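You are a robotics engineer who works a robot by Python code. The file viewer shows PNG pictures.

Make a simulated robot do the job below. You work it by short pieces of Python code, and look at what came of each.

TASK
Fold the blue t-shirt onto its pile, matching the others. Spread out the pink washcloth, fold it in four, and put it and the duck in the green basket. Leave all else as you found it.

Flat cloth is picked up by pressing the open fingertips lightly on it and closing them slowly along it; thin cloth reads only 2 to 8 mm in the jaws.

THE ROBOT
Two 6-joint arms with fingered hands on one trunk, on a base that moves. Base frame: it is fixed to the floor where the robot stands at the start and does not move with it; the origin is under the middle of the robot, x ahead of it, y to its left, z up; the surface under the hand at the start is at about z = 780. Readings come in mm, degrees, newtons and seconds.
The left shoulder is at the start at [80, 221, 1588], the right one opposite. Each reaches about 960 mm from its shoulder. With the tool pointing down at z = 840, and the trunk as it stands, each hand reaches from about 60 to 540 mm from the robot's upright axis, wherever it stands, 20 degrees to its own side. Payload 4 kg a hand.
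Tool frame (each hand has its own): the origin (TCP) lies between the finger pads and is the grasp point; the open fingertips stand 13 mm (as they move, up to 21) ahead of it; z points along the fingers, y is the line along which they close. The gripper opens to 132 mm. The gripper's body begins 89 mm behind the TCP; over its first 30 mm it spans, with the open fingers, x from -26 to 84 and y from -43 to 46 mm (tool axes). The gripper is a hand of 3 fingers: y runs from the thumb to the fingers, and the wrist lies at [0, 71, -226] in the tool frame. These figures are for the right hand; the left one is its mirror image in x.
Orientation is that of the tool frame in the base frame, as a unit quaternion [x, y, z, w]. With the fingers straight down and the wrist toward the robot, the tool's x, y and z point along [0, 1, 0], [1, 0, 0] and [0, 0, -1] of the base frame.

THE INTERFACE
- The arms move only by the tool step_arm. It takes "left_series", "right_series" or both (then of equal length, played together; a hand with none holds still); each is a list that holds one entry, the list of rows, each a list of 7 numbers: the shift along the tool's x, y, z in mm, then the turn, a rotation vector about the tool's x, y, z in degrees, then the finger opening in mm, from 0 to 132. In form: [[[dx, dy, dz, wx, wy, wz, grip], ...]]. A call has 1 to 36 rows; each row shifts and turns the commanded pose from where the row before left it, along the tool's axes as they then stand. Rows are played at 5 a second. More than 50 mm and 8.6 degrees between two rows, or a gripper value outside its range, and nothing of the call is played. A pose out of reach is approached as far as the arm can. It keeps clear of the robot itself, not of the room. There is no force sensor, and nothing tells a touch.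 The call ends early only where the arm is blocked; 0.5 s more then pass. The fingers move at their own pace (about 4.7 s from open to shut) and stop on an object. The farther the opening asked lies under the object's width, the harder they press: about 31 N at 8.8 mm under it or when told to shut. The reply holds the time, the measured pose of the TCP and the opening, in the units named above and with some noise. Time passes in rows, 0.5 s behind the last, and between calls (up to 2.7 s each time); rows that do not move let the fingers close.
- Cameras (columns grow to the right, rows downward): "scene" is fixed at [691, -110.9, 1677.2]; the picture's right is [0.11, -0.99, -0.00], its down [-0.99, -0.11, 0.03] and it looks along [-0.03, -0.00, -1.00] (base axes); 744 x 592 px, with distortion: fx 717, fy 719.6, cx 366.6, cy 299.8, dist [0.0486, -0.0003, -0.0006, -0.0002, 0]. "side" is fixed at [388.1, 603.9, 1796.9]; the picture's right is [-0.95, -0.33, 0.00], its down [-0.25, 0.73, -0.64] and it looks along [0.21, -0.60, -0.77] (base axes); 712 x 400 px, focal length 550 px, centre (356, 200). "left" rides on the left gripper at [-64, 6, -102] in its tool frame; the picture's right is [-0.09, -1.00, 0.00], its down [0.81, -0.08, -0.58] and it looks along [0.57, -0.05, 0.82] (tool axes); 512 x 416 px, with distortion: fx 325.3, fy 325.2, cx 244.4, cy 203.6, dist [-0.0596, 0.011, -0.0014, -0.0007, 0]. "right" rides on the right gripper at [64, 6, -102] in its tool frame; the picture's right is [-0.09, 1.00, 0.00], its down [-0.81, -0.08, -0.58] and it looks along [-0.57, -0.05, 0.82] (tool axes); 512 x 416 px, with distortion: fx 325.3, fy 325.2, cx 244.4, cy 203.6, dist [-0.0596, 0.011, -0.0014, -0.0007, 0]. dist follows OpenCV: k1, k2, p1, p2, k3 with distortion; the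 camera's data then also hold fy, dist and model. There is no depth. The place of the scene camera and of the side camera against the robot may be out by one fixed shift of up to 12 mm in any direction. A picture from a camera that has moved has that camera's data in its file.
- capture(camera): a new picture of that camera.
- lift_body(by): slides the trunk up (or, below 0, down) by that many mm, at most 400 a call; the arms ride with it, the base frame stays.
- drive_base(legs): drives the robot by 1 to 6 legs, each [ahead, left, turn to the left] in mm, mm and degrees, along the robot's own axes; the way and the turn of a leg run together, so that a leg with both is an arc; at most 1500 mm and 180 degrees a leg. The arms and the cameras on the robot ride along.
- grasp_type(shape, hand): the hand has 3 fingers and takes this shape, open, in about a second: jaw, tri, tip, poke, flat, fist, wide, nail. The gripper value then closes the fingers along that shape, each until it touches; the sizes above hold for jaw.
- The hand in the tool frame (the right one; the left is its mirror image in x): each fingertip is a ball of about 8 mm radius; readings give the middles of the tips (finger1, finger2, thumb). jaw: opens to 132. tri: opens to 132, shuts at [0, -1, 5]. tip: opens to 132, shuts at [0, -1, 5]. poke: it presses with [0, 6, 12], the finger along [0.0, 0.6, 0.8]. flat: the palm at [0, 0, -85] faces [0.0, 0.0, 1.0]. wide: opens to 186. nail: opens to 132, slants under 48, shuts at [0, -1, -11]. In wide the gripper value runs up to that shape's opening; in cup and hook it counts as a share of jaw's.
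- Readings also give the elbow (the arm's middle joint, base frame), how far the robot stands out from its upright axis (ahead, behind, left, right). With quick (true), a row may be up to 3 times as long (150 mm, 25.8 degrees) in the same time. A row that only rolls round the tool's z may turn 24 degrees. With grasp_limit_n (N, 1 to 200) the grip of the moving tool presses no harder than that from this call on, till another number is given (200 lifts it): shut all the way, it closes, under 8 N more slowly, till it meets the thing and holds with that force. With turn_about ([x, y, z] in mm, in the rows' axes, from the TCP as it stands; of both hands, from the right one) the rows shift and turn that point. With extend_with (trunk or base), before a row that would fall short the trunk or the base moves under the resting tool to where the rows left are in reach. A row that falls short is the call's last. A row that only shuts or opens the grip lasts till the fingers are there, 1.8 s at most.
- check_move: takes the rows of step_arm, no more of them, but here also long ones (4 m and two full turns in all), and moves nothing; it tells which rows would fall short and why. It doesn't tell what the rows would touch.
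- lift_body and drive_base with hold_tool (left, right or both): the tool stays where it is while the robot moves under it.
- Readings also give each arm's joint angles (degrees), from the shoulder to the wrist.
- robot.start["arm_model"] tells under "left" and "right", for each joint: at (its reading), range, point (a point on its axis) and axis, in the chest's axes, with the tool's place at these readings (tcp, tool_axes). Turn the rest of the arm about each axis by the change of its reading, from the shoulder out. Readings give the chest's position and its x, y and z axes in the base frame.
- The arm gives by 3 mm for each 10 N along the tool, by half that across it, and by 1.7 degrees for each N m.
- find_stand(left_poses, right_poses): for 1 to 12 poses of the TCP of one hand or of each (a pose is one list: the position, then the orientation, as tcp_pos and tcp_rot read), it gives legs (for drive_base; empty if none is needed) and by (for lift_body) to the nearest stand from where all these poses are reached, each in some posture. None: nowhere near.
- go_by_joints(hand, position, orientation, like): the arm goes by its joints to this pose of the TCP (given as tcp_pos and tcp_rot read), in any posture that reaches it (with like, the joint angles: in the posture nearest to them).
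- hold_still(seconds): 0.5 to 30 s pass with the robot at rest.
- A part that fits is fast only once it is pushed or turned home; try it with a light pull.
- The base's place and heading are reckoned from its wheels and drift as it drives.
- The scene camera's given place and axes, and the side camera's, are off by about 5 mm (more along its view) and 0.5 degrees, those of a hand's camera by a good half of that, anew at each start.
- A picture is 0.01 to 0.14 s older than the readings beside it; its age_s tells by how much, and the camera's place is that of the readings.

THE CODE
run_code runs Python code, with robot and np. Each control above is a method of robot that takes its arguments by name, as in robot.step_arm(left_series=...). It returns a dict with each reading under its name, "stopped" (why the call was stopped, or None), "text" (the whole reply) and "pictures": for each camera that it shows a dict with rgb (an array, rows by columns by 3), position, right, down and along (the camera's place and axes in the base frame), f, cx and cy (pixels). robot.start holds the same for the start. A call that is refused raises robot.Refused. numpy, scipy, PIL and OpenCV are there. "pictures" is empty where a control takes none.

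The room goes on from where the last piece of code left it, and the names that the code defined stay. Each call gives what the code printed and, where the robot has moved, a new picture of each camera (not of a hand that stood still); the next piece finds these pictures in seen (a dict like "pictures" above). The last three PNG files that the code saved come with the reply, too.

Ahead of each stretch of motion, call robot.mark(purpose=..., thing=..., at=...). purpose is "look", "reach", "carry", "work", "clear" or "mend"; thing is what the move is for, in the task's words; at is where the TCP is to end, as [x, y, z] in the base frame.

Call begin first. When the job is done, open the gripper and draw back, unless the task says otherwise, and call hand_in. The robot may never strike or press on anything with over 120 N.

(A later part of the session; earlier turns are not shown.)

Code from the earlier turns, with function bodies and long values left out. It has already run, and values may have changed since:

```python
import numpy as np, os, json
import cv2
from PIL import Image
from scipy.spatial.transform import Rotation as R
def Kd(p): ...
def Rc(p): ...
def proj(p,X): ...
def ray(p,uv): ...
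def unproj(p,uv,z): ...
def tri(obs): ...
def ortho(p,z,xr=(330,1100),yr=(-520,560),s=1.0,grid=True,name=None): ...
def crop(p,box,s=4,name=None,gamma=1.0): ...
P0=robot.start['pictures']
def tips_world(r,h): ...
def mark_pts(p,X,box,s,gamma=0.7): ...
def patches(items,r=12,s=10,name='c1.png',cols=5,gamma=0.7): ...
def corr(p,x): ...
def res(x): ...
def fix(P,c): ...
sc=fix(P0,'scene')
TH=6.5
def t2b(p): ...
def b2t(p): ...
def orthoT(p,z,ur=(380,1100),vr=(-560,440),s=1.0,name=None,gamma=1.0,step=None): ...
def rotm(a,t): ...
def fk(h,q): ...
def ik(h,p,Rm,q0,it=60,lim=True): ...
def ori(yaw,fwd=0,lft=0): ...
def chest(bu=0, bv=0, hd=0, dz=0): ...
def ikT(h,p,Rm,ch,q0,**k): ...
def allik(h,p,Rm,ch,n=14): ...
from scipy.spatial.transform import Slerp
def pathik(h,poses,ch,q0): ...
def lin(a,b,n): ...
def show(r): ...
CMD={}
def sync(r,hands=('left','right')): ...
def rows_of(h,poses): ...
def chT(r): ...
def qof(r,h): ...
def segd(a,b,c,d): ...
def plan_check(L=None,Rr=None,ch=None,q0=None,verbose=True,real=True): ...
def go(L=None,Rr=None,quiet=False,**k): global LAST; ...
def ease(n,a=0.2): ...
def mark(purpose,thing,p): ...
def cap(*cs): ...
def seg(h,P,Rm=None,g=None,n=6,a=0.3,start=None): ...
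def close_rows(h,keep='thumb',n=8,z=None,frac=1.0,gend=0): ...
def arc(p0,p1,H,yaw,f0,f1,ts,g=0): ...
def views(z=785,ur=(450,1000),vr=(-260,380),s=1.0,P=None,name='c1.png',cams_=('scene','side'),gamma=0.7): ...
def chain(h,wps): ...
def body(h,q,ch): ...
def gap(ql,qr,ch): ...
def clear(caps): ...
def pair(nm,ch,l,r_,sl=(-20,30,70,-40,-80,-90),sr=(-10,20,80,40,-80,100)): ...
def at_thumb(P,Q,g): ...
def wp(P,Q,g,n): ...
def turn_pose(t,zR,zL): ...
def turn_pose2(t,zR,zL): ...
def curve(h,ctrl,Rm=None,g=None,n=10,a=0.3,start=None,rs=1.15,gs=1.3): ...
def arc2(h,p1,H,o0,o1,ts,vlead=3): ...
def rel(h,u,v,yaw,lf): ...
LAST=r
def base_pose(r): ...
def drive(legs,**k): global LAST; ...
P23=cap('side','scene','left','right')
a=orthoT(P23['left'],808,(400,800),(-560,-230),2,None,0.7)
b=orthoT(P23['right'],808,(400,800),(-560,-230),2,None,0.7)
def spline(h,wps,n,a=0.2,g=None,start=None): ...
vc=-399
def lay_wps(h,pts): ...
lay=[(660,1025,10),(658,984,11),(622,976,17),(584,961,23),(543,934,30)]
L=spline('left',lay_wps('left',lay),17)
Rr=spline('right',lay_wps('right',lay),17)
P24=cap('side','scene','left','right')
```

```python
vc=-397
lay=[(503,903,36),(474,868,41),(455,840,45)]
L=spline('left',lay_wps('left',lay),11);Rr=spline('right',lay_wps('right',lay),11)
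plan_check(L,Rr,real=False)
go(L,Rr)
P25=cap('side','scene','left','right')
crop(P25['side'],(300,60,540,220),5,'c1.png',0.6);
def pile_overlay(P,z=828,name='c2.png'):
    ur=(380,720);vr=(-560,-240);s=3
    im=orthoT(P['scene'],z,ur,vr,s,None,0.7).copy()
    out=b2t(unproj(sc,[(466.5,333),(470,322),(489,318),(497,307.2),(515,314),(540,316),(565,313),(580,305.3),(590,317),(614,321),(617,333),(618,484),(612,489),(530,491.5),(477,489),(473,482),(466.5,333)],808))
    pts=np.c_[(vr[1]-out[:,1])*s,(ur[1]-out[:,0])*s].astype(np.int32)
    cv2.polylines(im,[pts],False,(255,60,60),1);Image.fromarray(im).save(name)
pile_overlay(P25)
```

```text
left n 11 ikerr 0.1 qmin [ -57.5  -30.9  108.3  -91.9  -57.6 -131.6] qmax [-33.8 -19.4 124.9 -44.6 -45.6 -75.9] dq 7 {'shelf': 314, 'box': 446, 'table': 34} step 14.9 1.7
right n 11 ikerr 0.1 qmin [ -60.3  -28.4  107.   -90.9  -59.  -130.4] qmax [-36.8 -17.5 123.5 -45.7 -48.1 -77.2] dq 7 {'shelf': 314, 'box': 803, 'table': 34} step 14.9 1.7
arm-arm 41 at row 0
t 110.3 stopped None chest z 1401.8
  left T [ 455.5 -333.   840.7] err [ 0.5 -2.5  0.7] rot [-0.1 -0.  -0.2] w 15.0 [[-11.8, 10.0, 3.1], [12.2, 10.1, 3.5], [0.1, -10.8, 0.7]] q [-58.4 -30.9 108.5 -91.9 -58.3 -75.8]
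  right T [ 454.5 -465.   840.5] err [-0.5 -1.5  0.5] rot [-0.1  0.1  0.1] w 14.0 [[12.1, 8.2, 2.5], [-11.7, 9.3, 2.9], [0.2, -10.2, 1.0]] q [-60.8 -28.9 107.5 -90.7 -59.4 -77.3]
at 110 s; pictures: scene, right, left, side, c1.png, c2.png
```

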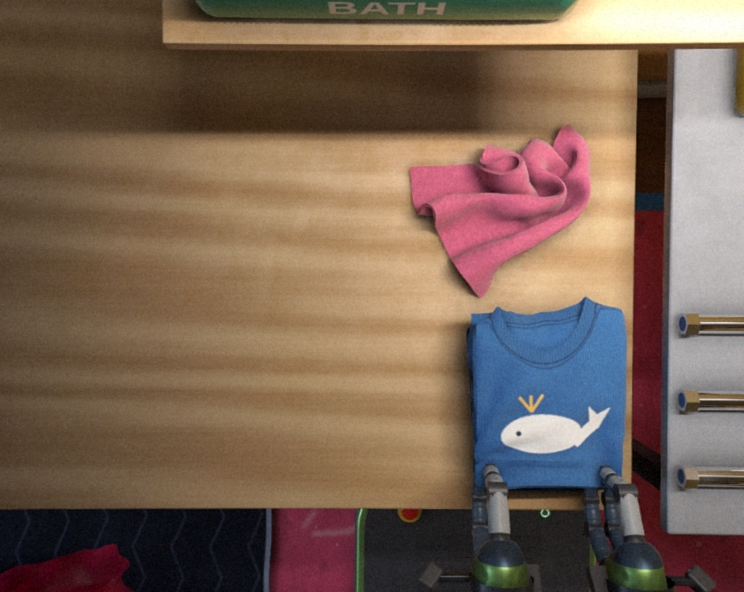

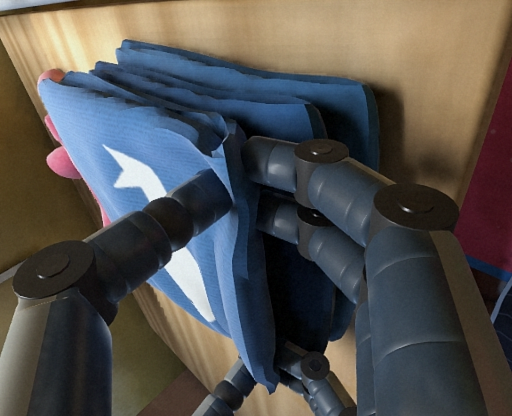

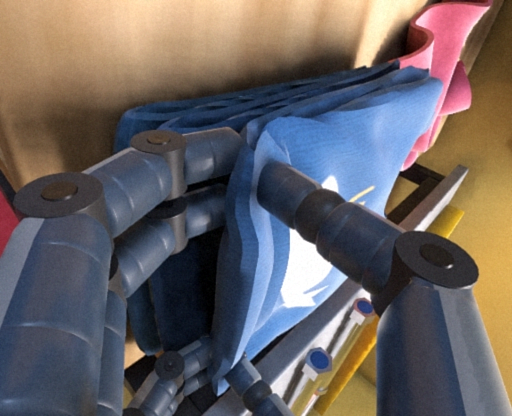

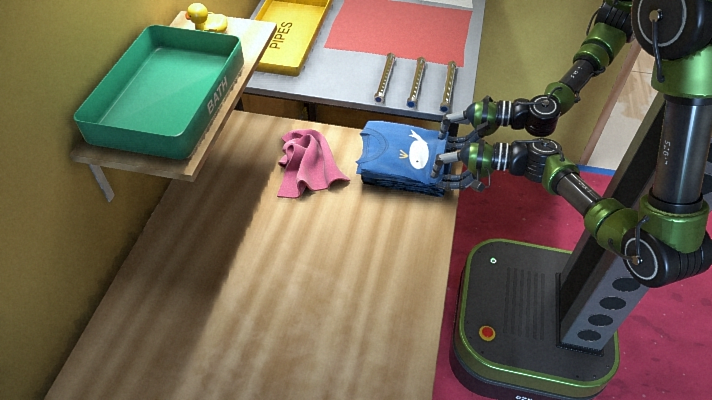

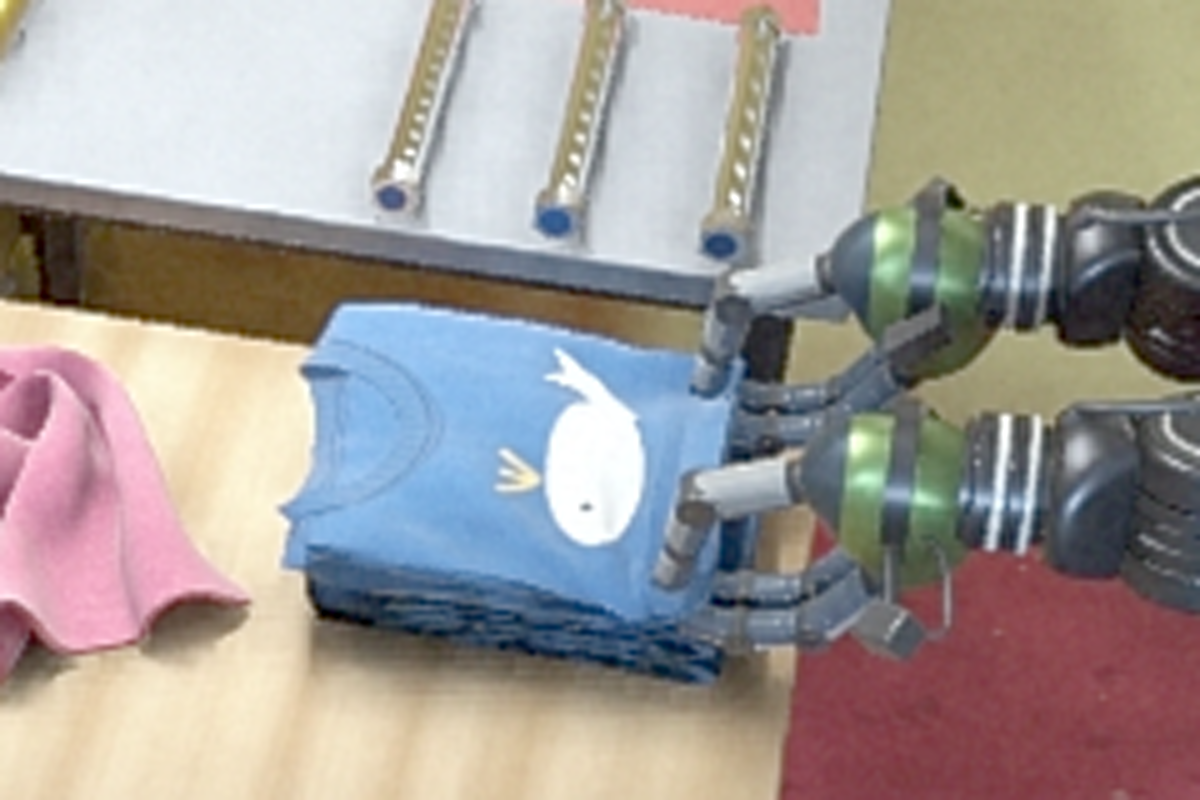

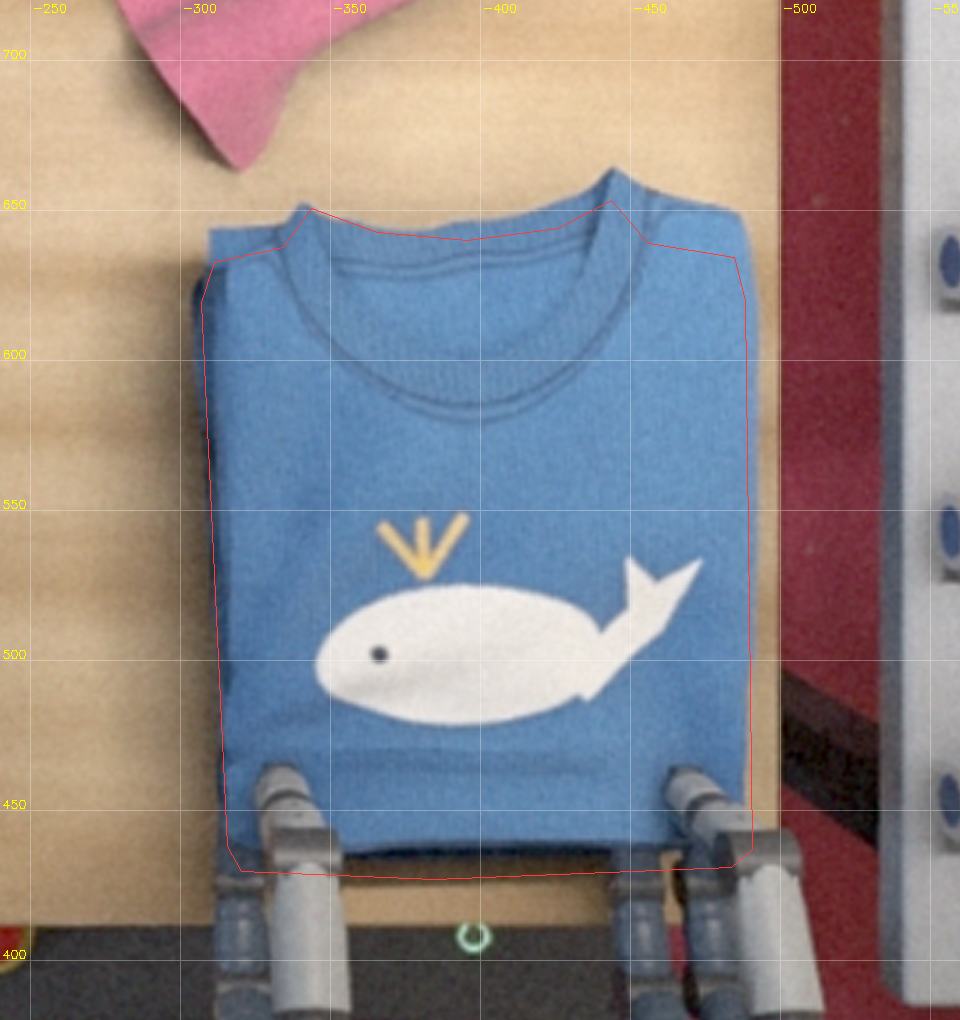

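```python
def relS(h,u):
    s=1 if h=='left' else -1;v=vc+s*66.5-0.5;Q=ori(-179 if s>0 else 179,45,-2*s)
    a=seg(h,(u,v,829.5),Q,0,n=4,a=0.5)
    sv=CMD[h];CMD[h]=list(a[-1])
    b=chain(h,[((u,v,830),Q,16,1),((u-1,v,837),Q,34,4),((u-8,v,837),Q,34,1),((u-40,v,839),Q,34,4),((u-46,v,865),ori(-179 if s>0 else 179,34,-2*s),34,2),((u-35,v,900),ori(-179 if s>0 else 179,18,-2*s),34,3)])
    CMD[h]=sv;return a,b
aL,bL=relS('left',448);aR,bR=relS('right',444)
plan_check(aL+bL,aR+bR)
```

```text
left n 19 ikerr 0.1 qmin [ -73.2  -35.2  106.4  -92.5  -72.8 -122.1] qmax [-49.1 -30.7 132.4 -45.3 -57.7 -73.9] dq 11 {'shelf': 435, 'box': 401, 'table': 24} step 13.3 5.5
right n 19 ikerr 0.1 qmin [ -75.7  -32.9  105.3  -91.3  -74.1 -120.8] qmax [-53.1 -28.4 131.2 -46.3 -59.3 -75. ] dq 10 {'shelf': 438, 'box': 806, 'table': 25} step 13.3 5.5
arm-arm 46 at row 18
every row is in reach
left fingertips at the last pose, as now bent (base frame): [[439.0, -274.0, 894.0], [442.0, -298.0, 894.0], [459.0, -283.0, 902.0]]
right fingertips at the last pose, as now bent (base frame): [[453.0, -429.0, 894.0], [450.0, -405.0, 895.0], [469.0, -416.0, 902.0]]
at 112 s; pictures: scene, side
```

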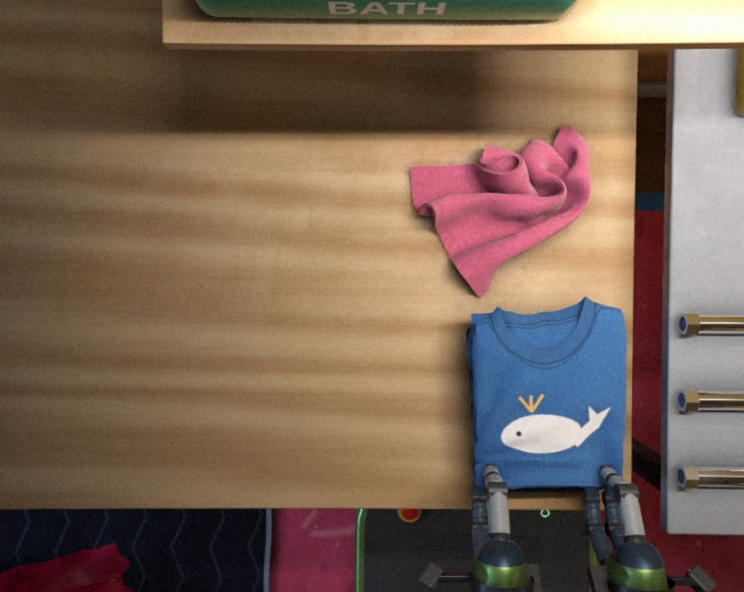

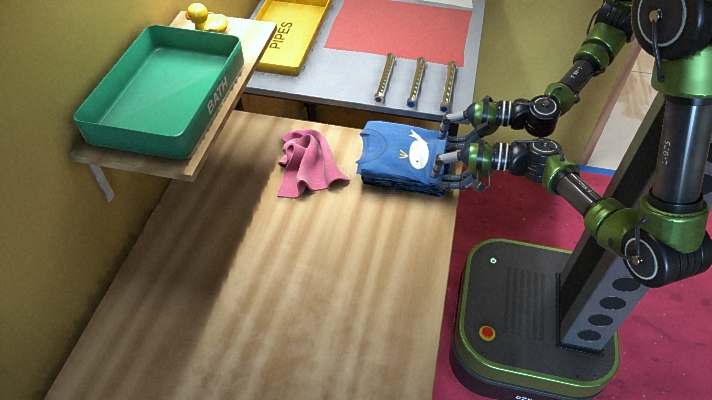

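```python
go(aL,aR,quiet=True)
mark('clear','blue t-shirt',bR[-1][0])
go(bL,bR)
P26=cap('side','scene','left','right')
crop(P26['side'],(270,80,510,220),5,'c1.png',0.6);pile_overlay(P26)
```

```text
t 117.2 stopped None chest z 1401.7
  left T [ 413.5 -334.2  899.1] err [ 0.5 -3.2 -0.9] rot [ 0.  -0.2  0.1] w 32.9 [[-11.4, 25.2, 5.9], [11.3, 24.8, 5.3], [-0.5, -25.7, 4.2]] q [ -50.6  -30.7  132.2  -46.5  -64.9 -120.7]
  right T [ 409.  -466.2  900.5] err [-0.  -2.2  0.5] rot [-0.  -0.1  0.2] w 33.2 [[12.4, 24.9, 5.1], [-11.7, 24.2, 5.2], [-0.7, -26.1, 4.0]] q [ -53.7  -29.1  131.6  -47.   -66.9 -120.3]
at 117 s; pictures: scene, right, left, side, c1.png, c2.png
```

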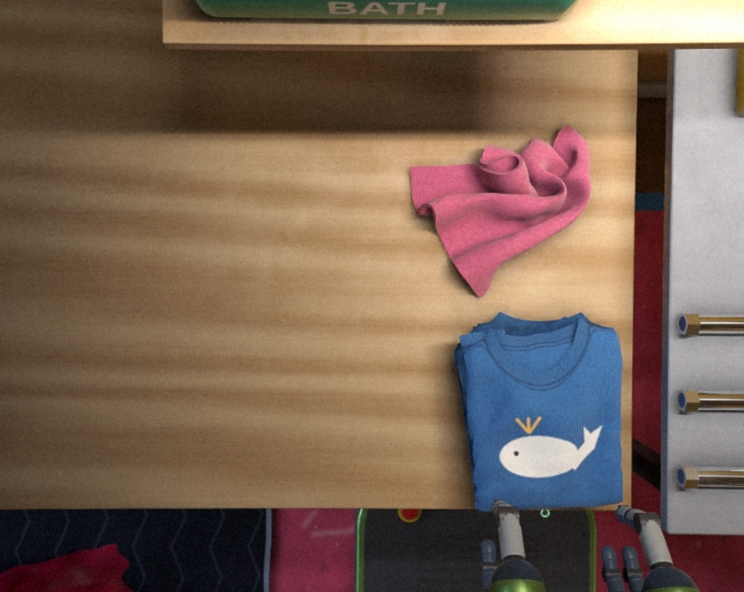

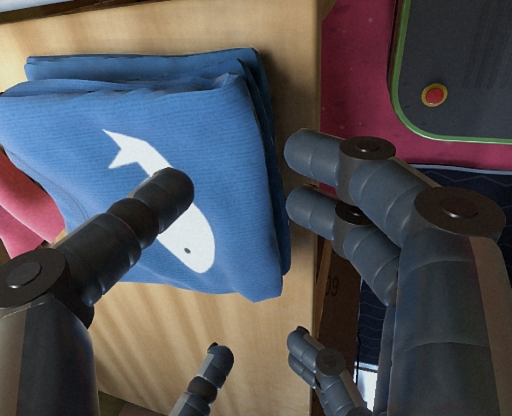

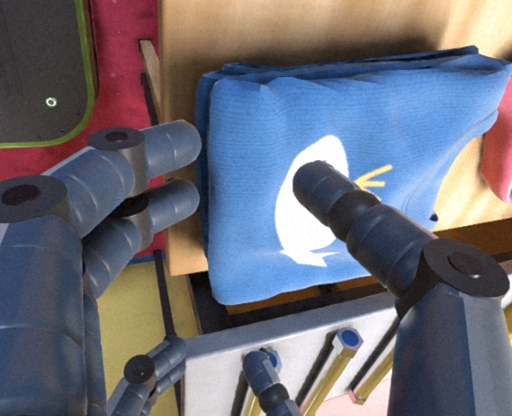

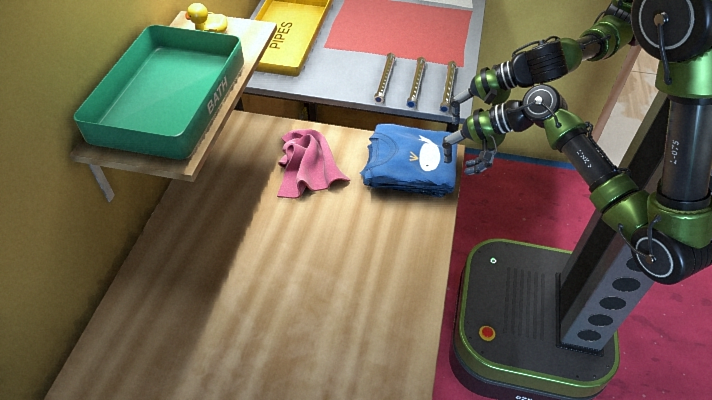

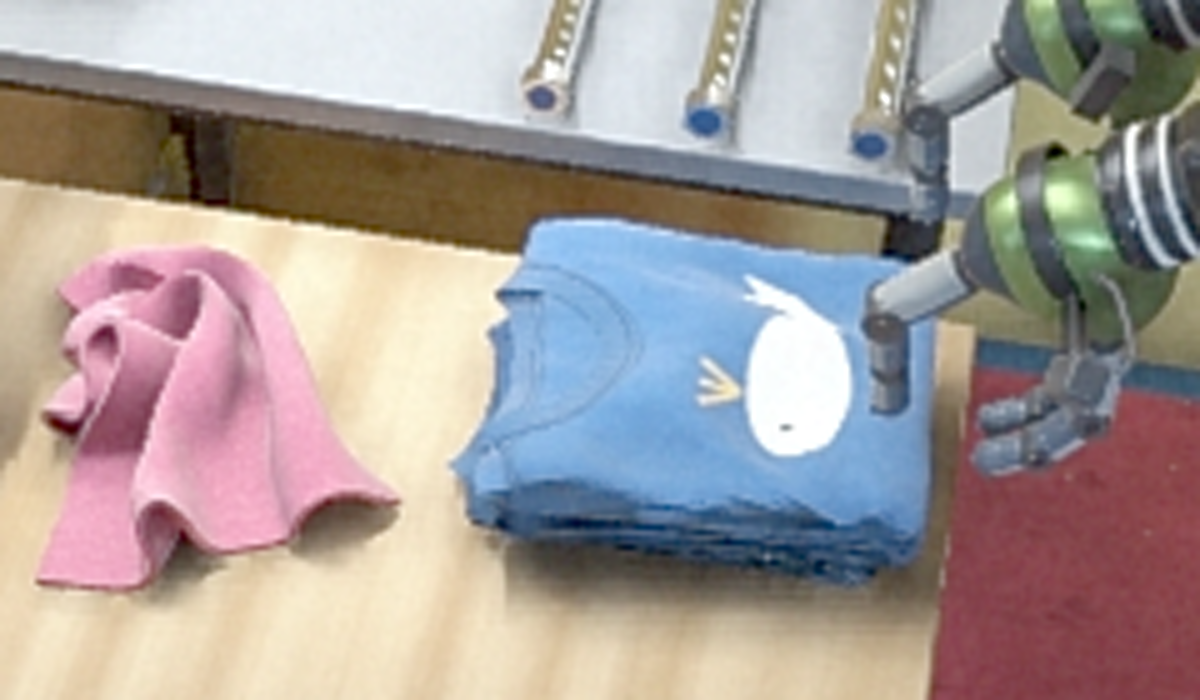

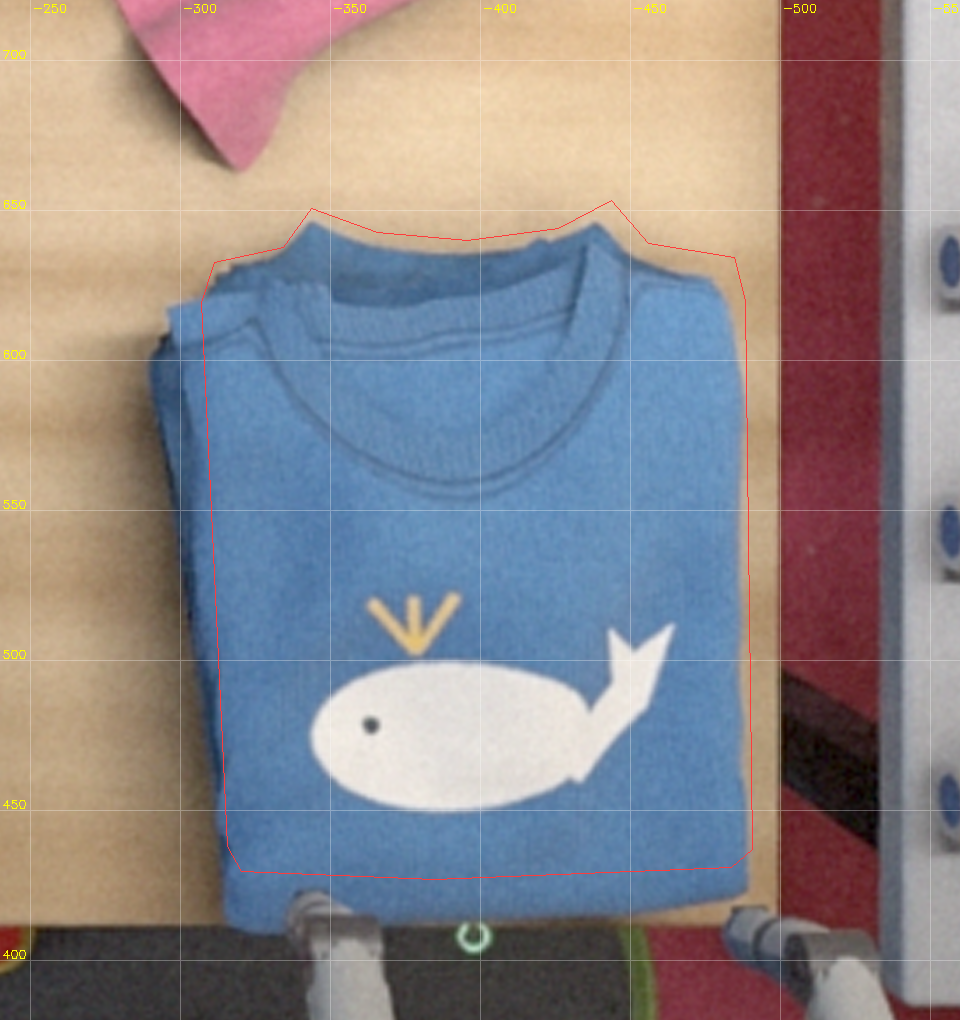

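```python
a=crop(P0['side'],(345,115,470,205),6,None,0.5);b=crop(P26['side'],(345,115,470,205),6,None,0.5)
Image.fromarray(np.hstack([a,b])).save('c1.png')
Image.fromarray(np.hstack([crop(P26['left'],(170,20,512,330),2.3,None,0.6),crop(P26['right'],(0,20,342,330),2.3,None,0.6)])).save('c2.png')
a=crop(P0['scene'],(445,290,645,520),3.6,None,0.55);b=crop(P26['scene'],(445,290,645,520),3.6,None,0.55)
Image.fromarray(np.hstack([a,b])).save('c3.png')
```

```text
at 117 s; pictures: c1.png, c2.png, c3.png
```

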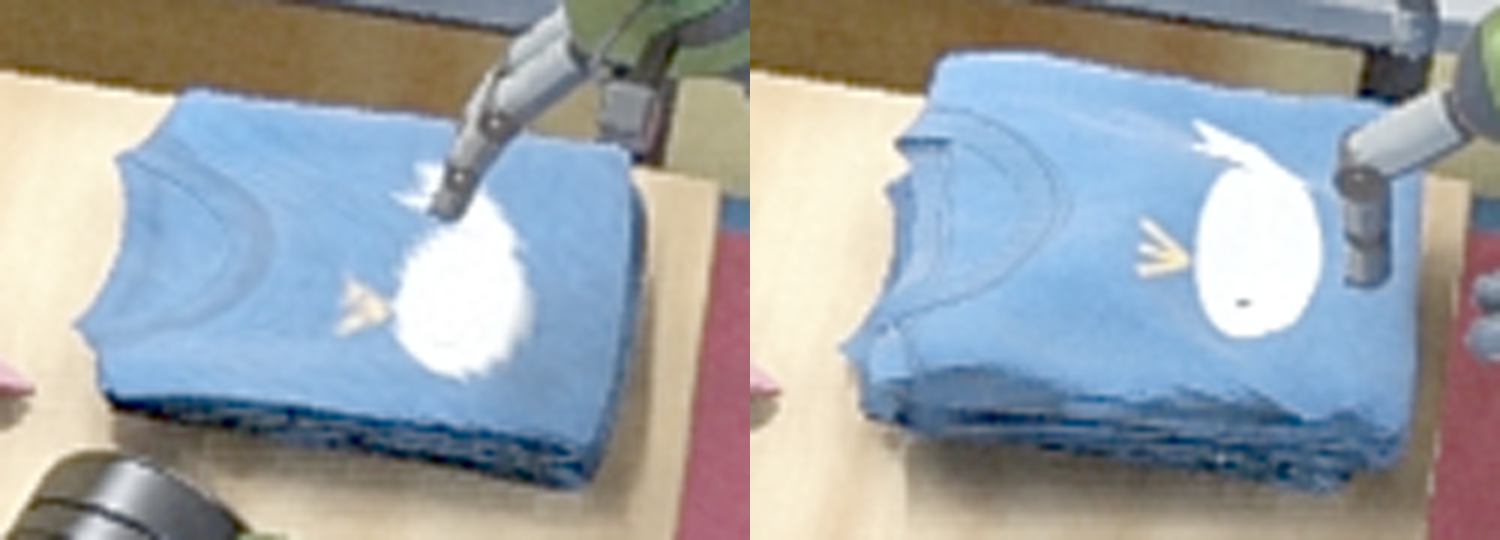

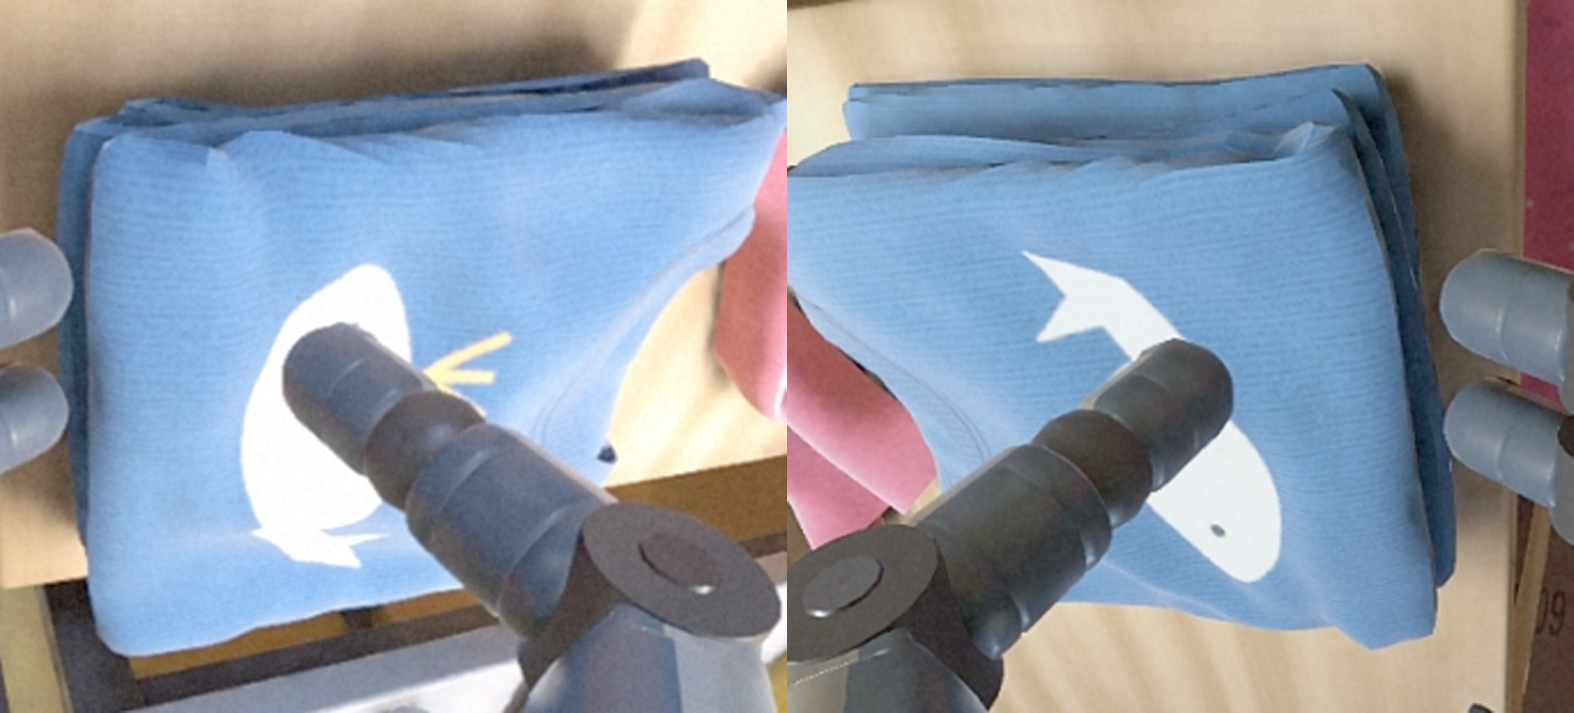

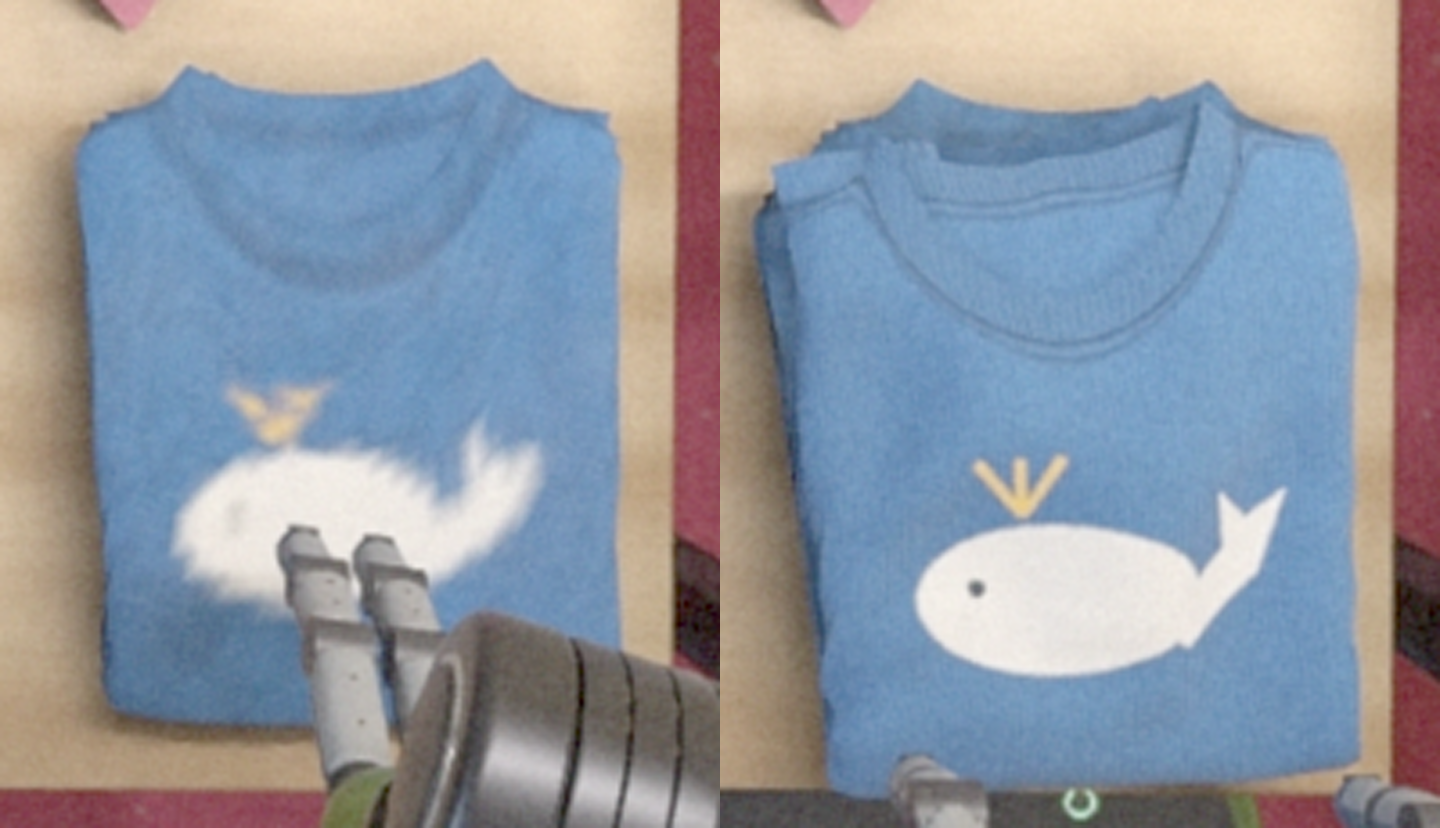

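```python
for z in (788,802,818):
    print(z,'R bottom',b2t(unproj(P26['right'],[(255,50),(262,70),(28,56)],z)),'R mid',b2t(unproj(P26['right'],[(243,61),(262,100),(275,150),(291,250),(288,272)],z)),'R mine',b2t(unproj(P26['right'],[(243,78),(262,130),(275,200),(282,290)],z)))
    print(z,'L mid',b2t(unproj(P26['left'],[(202,75),(195,100),(197,200)],z)),'L bottom',b2t(unproj(P26['left'],[(224,64),(475,46)],z)),'L mine',b2t(unproj(P26['left'],[(214,82),(208,130),(208,250),(214,295)],z)))
ims=[np.hstack([orthoT(P26[c],z,(380,680),(-530,-270),2,None,0.55) for c in ('scene','left','right')]) for z in (802,818)]
Image.fromarray(np.vstack(ims)).save('c3.png')
```

```text
788 R bottom [[ 435.4 -488.9  788. ]
 [ 432.  -476.8  788. ]
 [ 625.4 -495.1  788. ]] R mid [[ 444.  -482.7  788. ]
 [ 433.6 -457.4  788. ]
 [ 426.9 -420.2  788. ]
 [ 417.7 -319.2  788. ]
 [ 421.4 -288.2  788. ]] R mine [[ 445.2 -472.1  788. ]
 [ 435.4 -435.6  788. ]
 [ 429.5 -374.4  788. ]
 [ 428.5 -258.4  788. ]]
788 L mid [[ 420.7 -325.7  788. ]
 [ 416.9 -341.7  788. ]
 [ 420.9 -422.9  788. ]] L bottom [[ 434.3 -318.6  788. ]
 [ 641.2 -293.8  788. ]] L mine [[ 428.7 -329.9  788. ]
 [ 426.6 -362.9  788. ]
 [ 432.9 -481.7  788. ]
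 [ 442.9 -551.3  788. ]]
802 R bottom [[ 431.  -492.   802. ]
 [ 427.8 -480.7  802. ]
 [ 607.9 -497.7  802. ]] R mid [[ 439.  -486.2  802. ]
 [ 429.3 -462.5  802. ]
 [ 423.1 -427.9  802. ]
 [ 414.5 -333.8  802. ]
 [ 417.9 -305.   802. ]] R mine [[ 440.2 -476.3  802. ]
 [ 431.  -442.3  802. ]
 [ 425.5 -385.3  802. ]
 [ 424.6 -277.2  802. ]]
802 L mid [[ 417.6 -321.6  802. ]
 [ 414.  -336.5  802. ]
 [ 417.7 -412.2  802. ]] L bottom [[ 430.2 -315.   802. ]
 [ 622.9 -291.9  802. ]] L mine [[ 425.  -325.5  802. ]
 [ 423.1 -356.3  802. ]
 [ 428.9 -466.9  802. ]
 [ 438.3 -531.8  802. ]]
818 R bottom [[ 425.9 -495.4  818. ]
 [ 423.  -485.1  818. ]
 [ 588.  -500.7  818. ]] R mid [[ 433.2 -490.1  818. ]
 [ 424.4 -468.5  818. ]
 [ 418.7 -436.8  818. ]
 [ 410.9 -350.6  818. ]
 [ 414.  -324.1  818. ]] R mine [[ 434.3 -481.   818. ]
 [ 426.  -449.9  818. ]
 [ 420.9 -397.7  818. ]
 [ 420.1 -298.7  818. ]]
818 L mid [[ 414.  -316.9  818. ]
 [ 410.7 -330.6  818. ]
 [ 414.1 -399.9  818. ]] L bottom [[ 425.6 -310.9  818. ]
 [ 602.  -289.8  818. ]] L mine [[ 420.8 -320.5  818. ]
 [ 419.  -348.7  818. ]
 [ 424.4 -450.   818. ]
 [ 432.9 -509.4  818. ]]
at 117 s; pictures: c3.png
```

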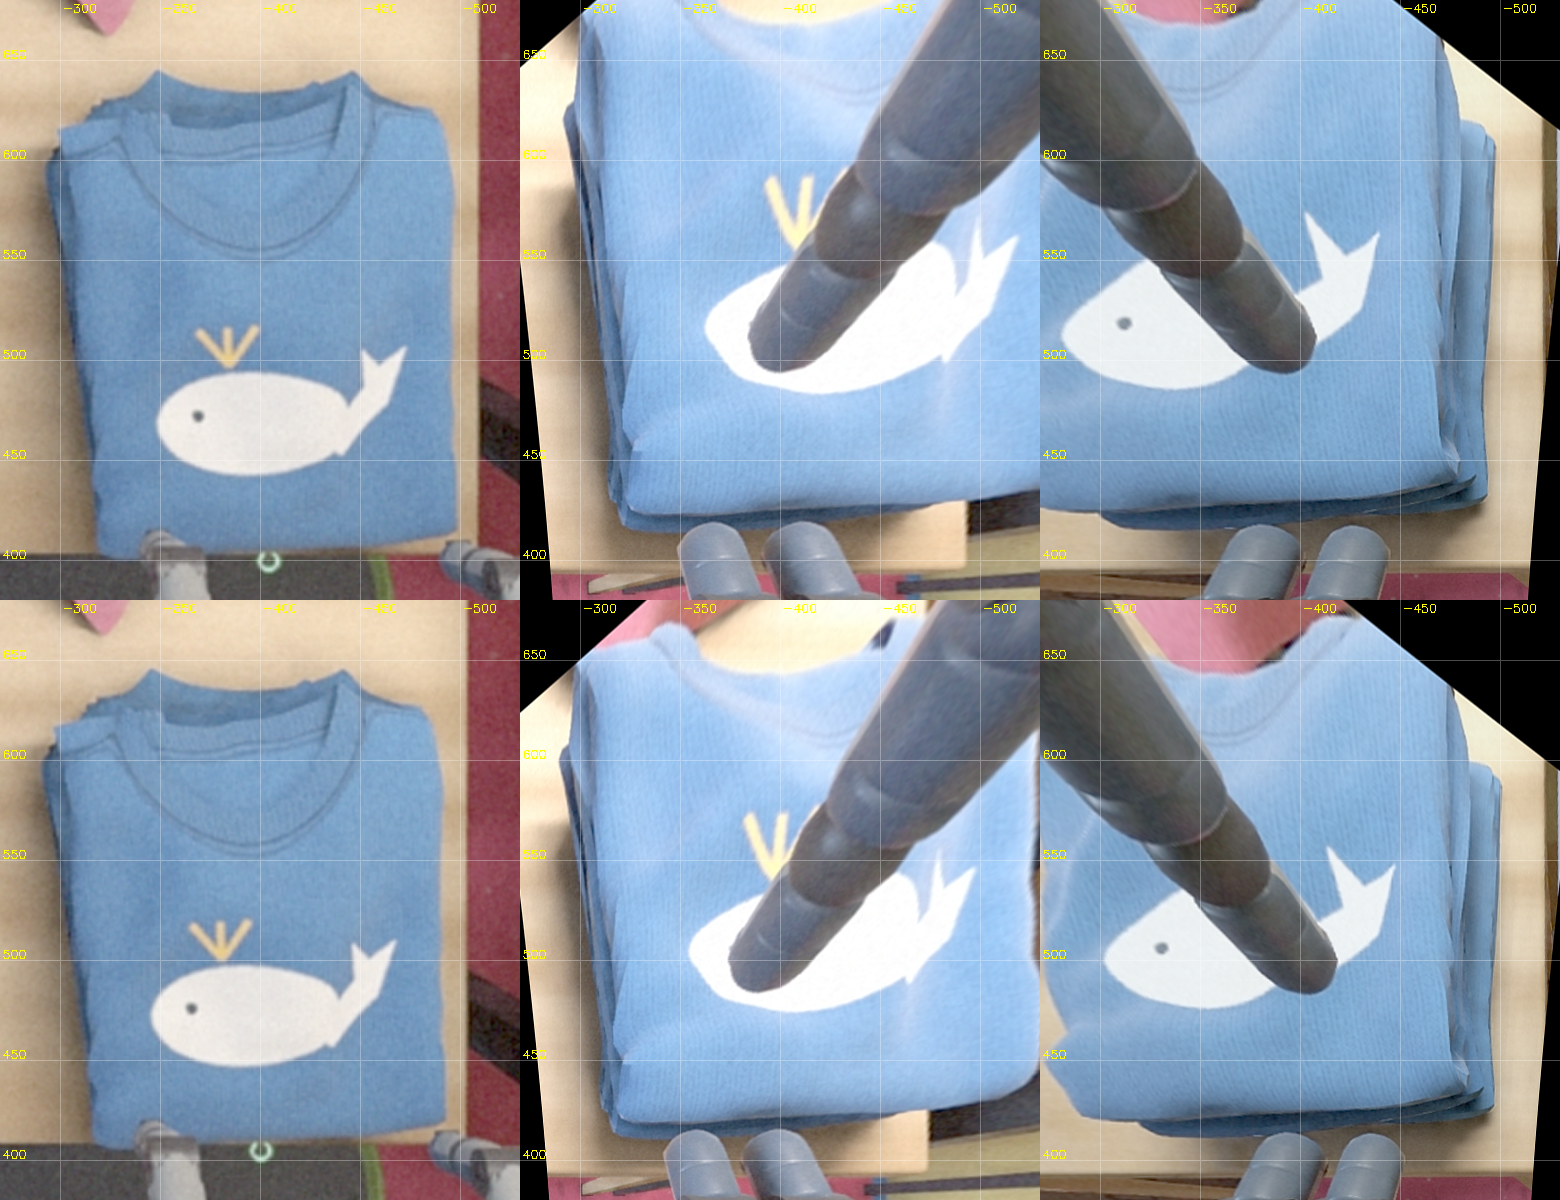

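```python
sync(LAST);CMD['left'][2]=34;CMD['right'][2]=34
def at_fing(P,Q,g): return np.array(P,float)-Q@np.array([0,8+g/2,5.2])
Q=ori(-180,35,0)
L=spline('left',[(at_fing((392,-341,845),Q,70),(-180,35,0),70),(at_fing((400,-342,807),Q,70),(-180,35,0),70)],9,a=0.3)
sv=CMD['left'];CMD['left']=list(L[-1])
L2=seg('left',at_fing((421.5,-342,807),Q,70),n=6,a=0.4);CMD['left']=list(L2[-1])
L3=spline('left',[(at_fing((404,-340,818),Q,70),(-180,35,0),70),((425,-325,885),(-180,26,0),55),((440,-300,915),(-180,16,0),40)],9,a=0.3);CMD['left']=sv
plan_check(L+L2+L3)
```

```text
left n 24 ikerr 0.1 qmin [ -62.4  -32.3  112.2  -76.5  -64.3 -138.5] qmax [-36.5 -28.3 134.7 -34.8 -55.  -90.7] dq 10 {'shelf': 404, 'box': 432, 'table': 40} step 17.4 4.7
arm-arm 43 at row 1
every row is in reach
left fingertips at the last pose, as now bent (base frame): [[448.0, -238.0, 903.0], [450.0, -262.0, 903.0], [497.0, -245.0, 919.0]]
at 117 s; pictures: scene, side
```

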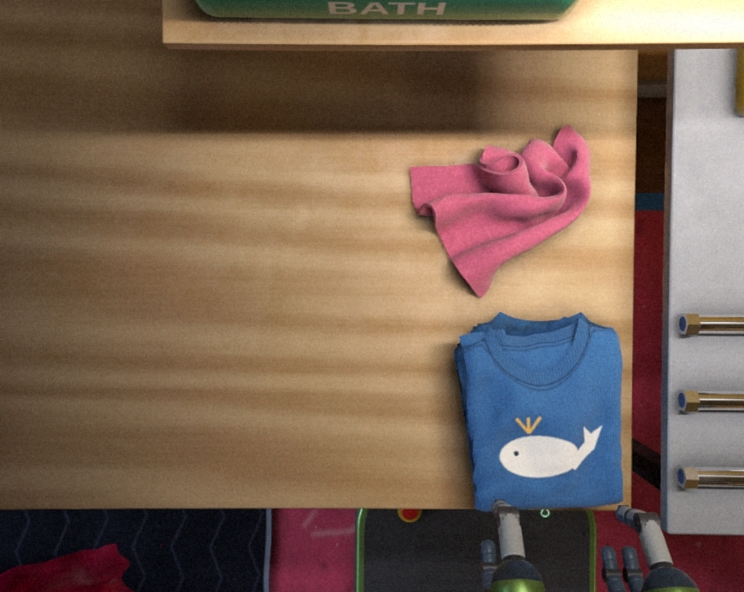

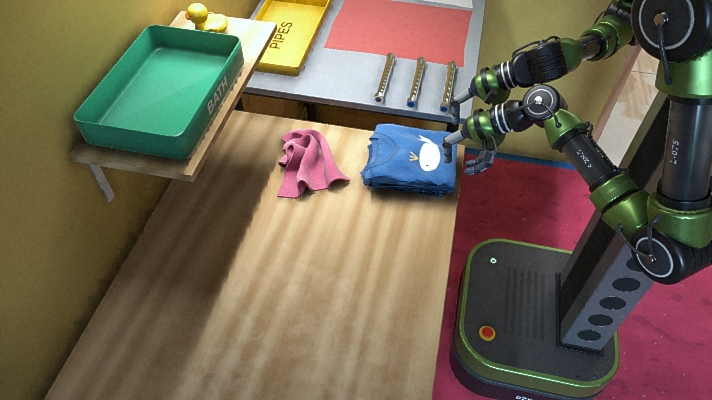

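```python
mark('mend','blue t-shirt',L2[-1][0])
go(L+L2)
P27=cap('side','scene','left','right')
crop(P27['side'],(270,80,510,220),5,'c1.png',0.6);pile_overlay(P27)
```

```text
t 120.5 stopped None chest z 1401.7
  left T [ 453.4 -341.5  836.2] err [-0.4  0.5  0.3] rot [-0.2  0.1 -0.2] w 70.3 [[-12.2, 43.2, 6.0], [12.5, 43.5, 4.8], [0.3, -43.7, 3.8]] q [-55.  -28.9 112.8 -75.7 -55.1 -93.1]
at 120 s; pictures: scene, left, side, c1.png, c2.png
```

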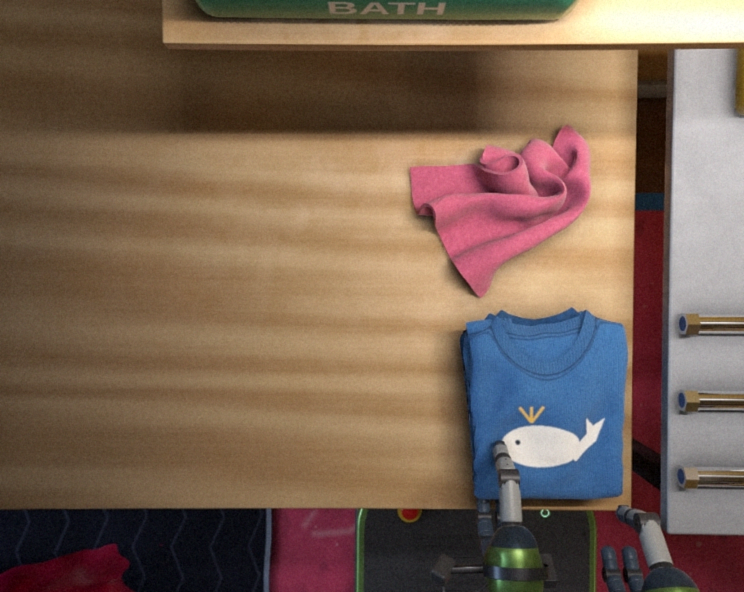

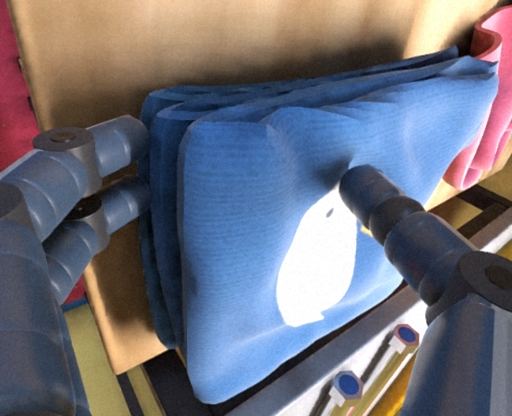

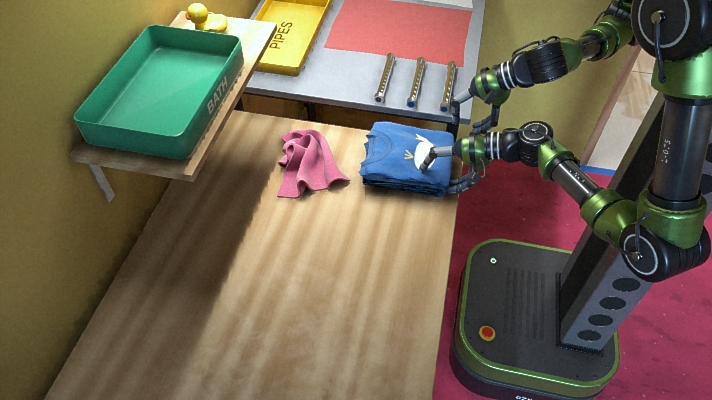

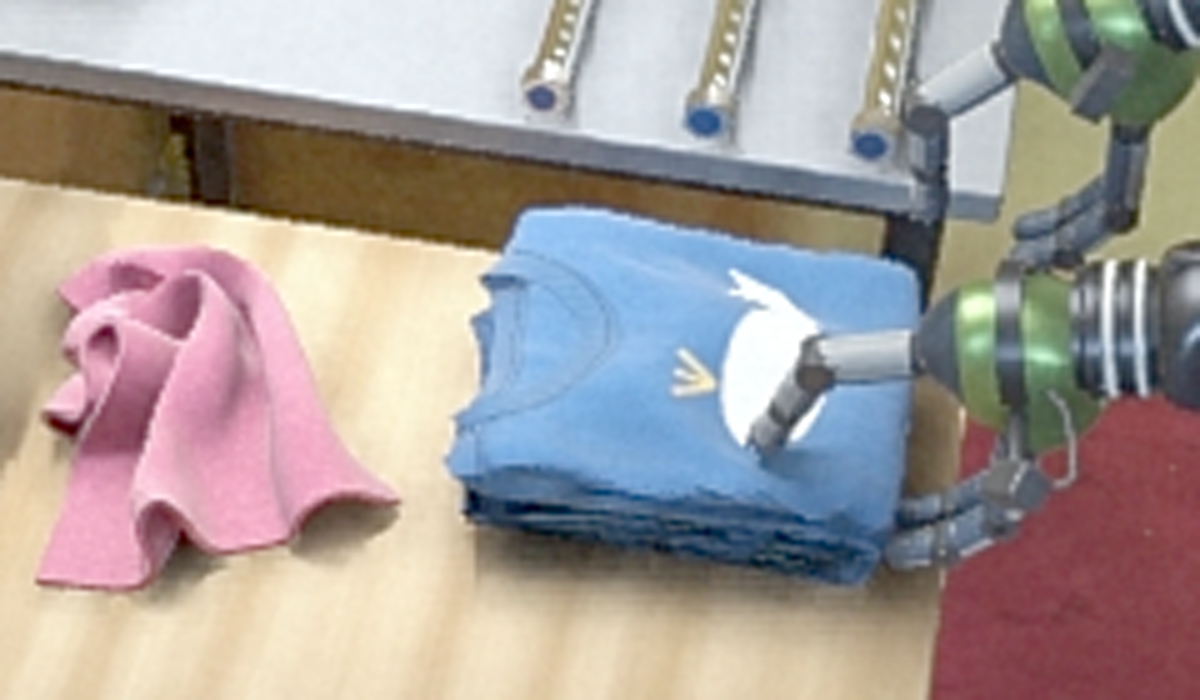

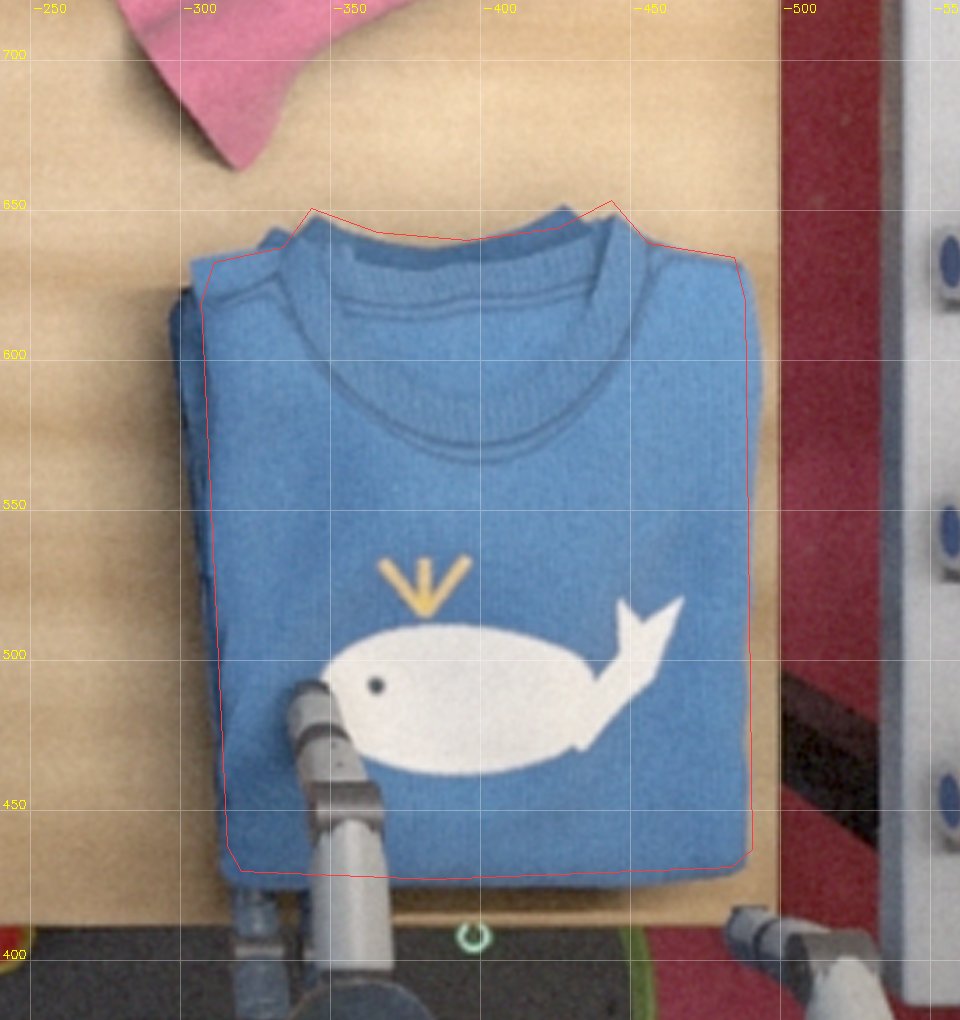

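```python
L3=spline('left',[(CMD['left'][0]+[-7,0,9],(-180,35,0),70),((432,-335,885),(-180,26,0),55),((440,-315,915),(-180,16,0),40)],8,a=0.3)
mark('clear','blue t-shirt',L3[-1][0])
go(L3)
P28=cap('side','scene','left','right')
a=crop(P28['side'],(350,110,470,205),6,None,0.7);b=crop(P28['scene'],(450,300,640,510),570/210,None,0.7)
Image.fromarray(np.hstack([a,b[:570]])).save('c1.png')
ims=[np.hstack([orthoT(P28[c],z,(410,680),(-510,-290),1.8,None,0.7) for c in ('scene','side','left','right')]) for z in (828,836,844)]
Image.fromarray(np.vstack(ims)).save('c3.png')
```

```text
t 122.4 stopped None chest z 1401.8
  left T [ 440.3 -315.1  914.9] err [ 0.3 -0.1 -0.1] rot [-0.4  0.2 -0.3] w 38.1 [[-11.7, 27.0, 4.5], [11.5, 27.3, 5.2], [0.2, -25.5, 2.4]] q [ -39.9  -27.8  134.2  -36.6  -63.4 -135.9]
at 122 s; pictures: scene, left, side, c1.png, c3.png
```

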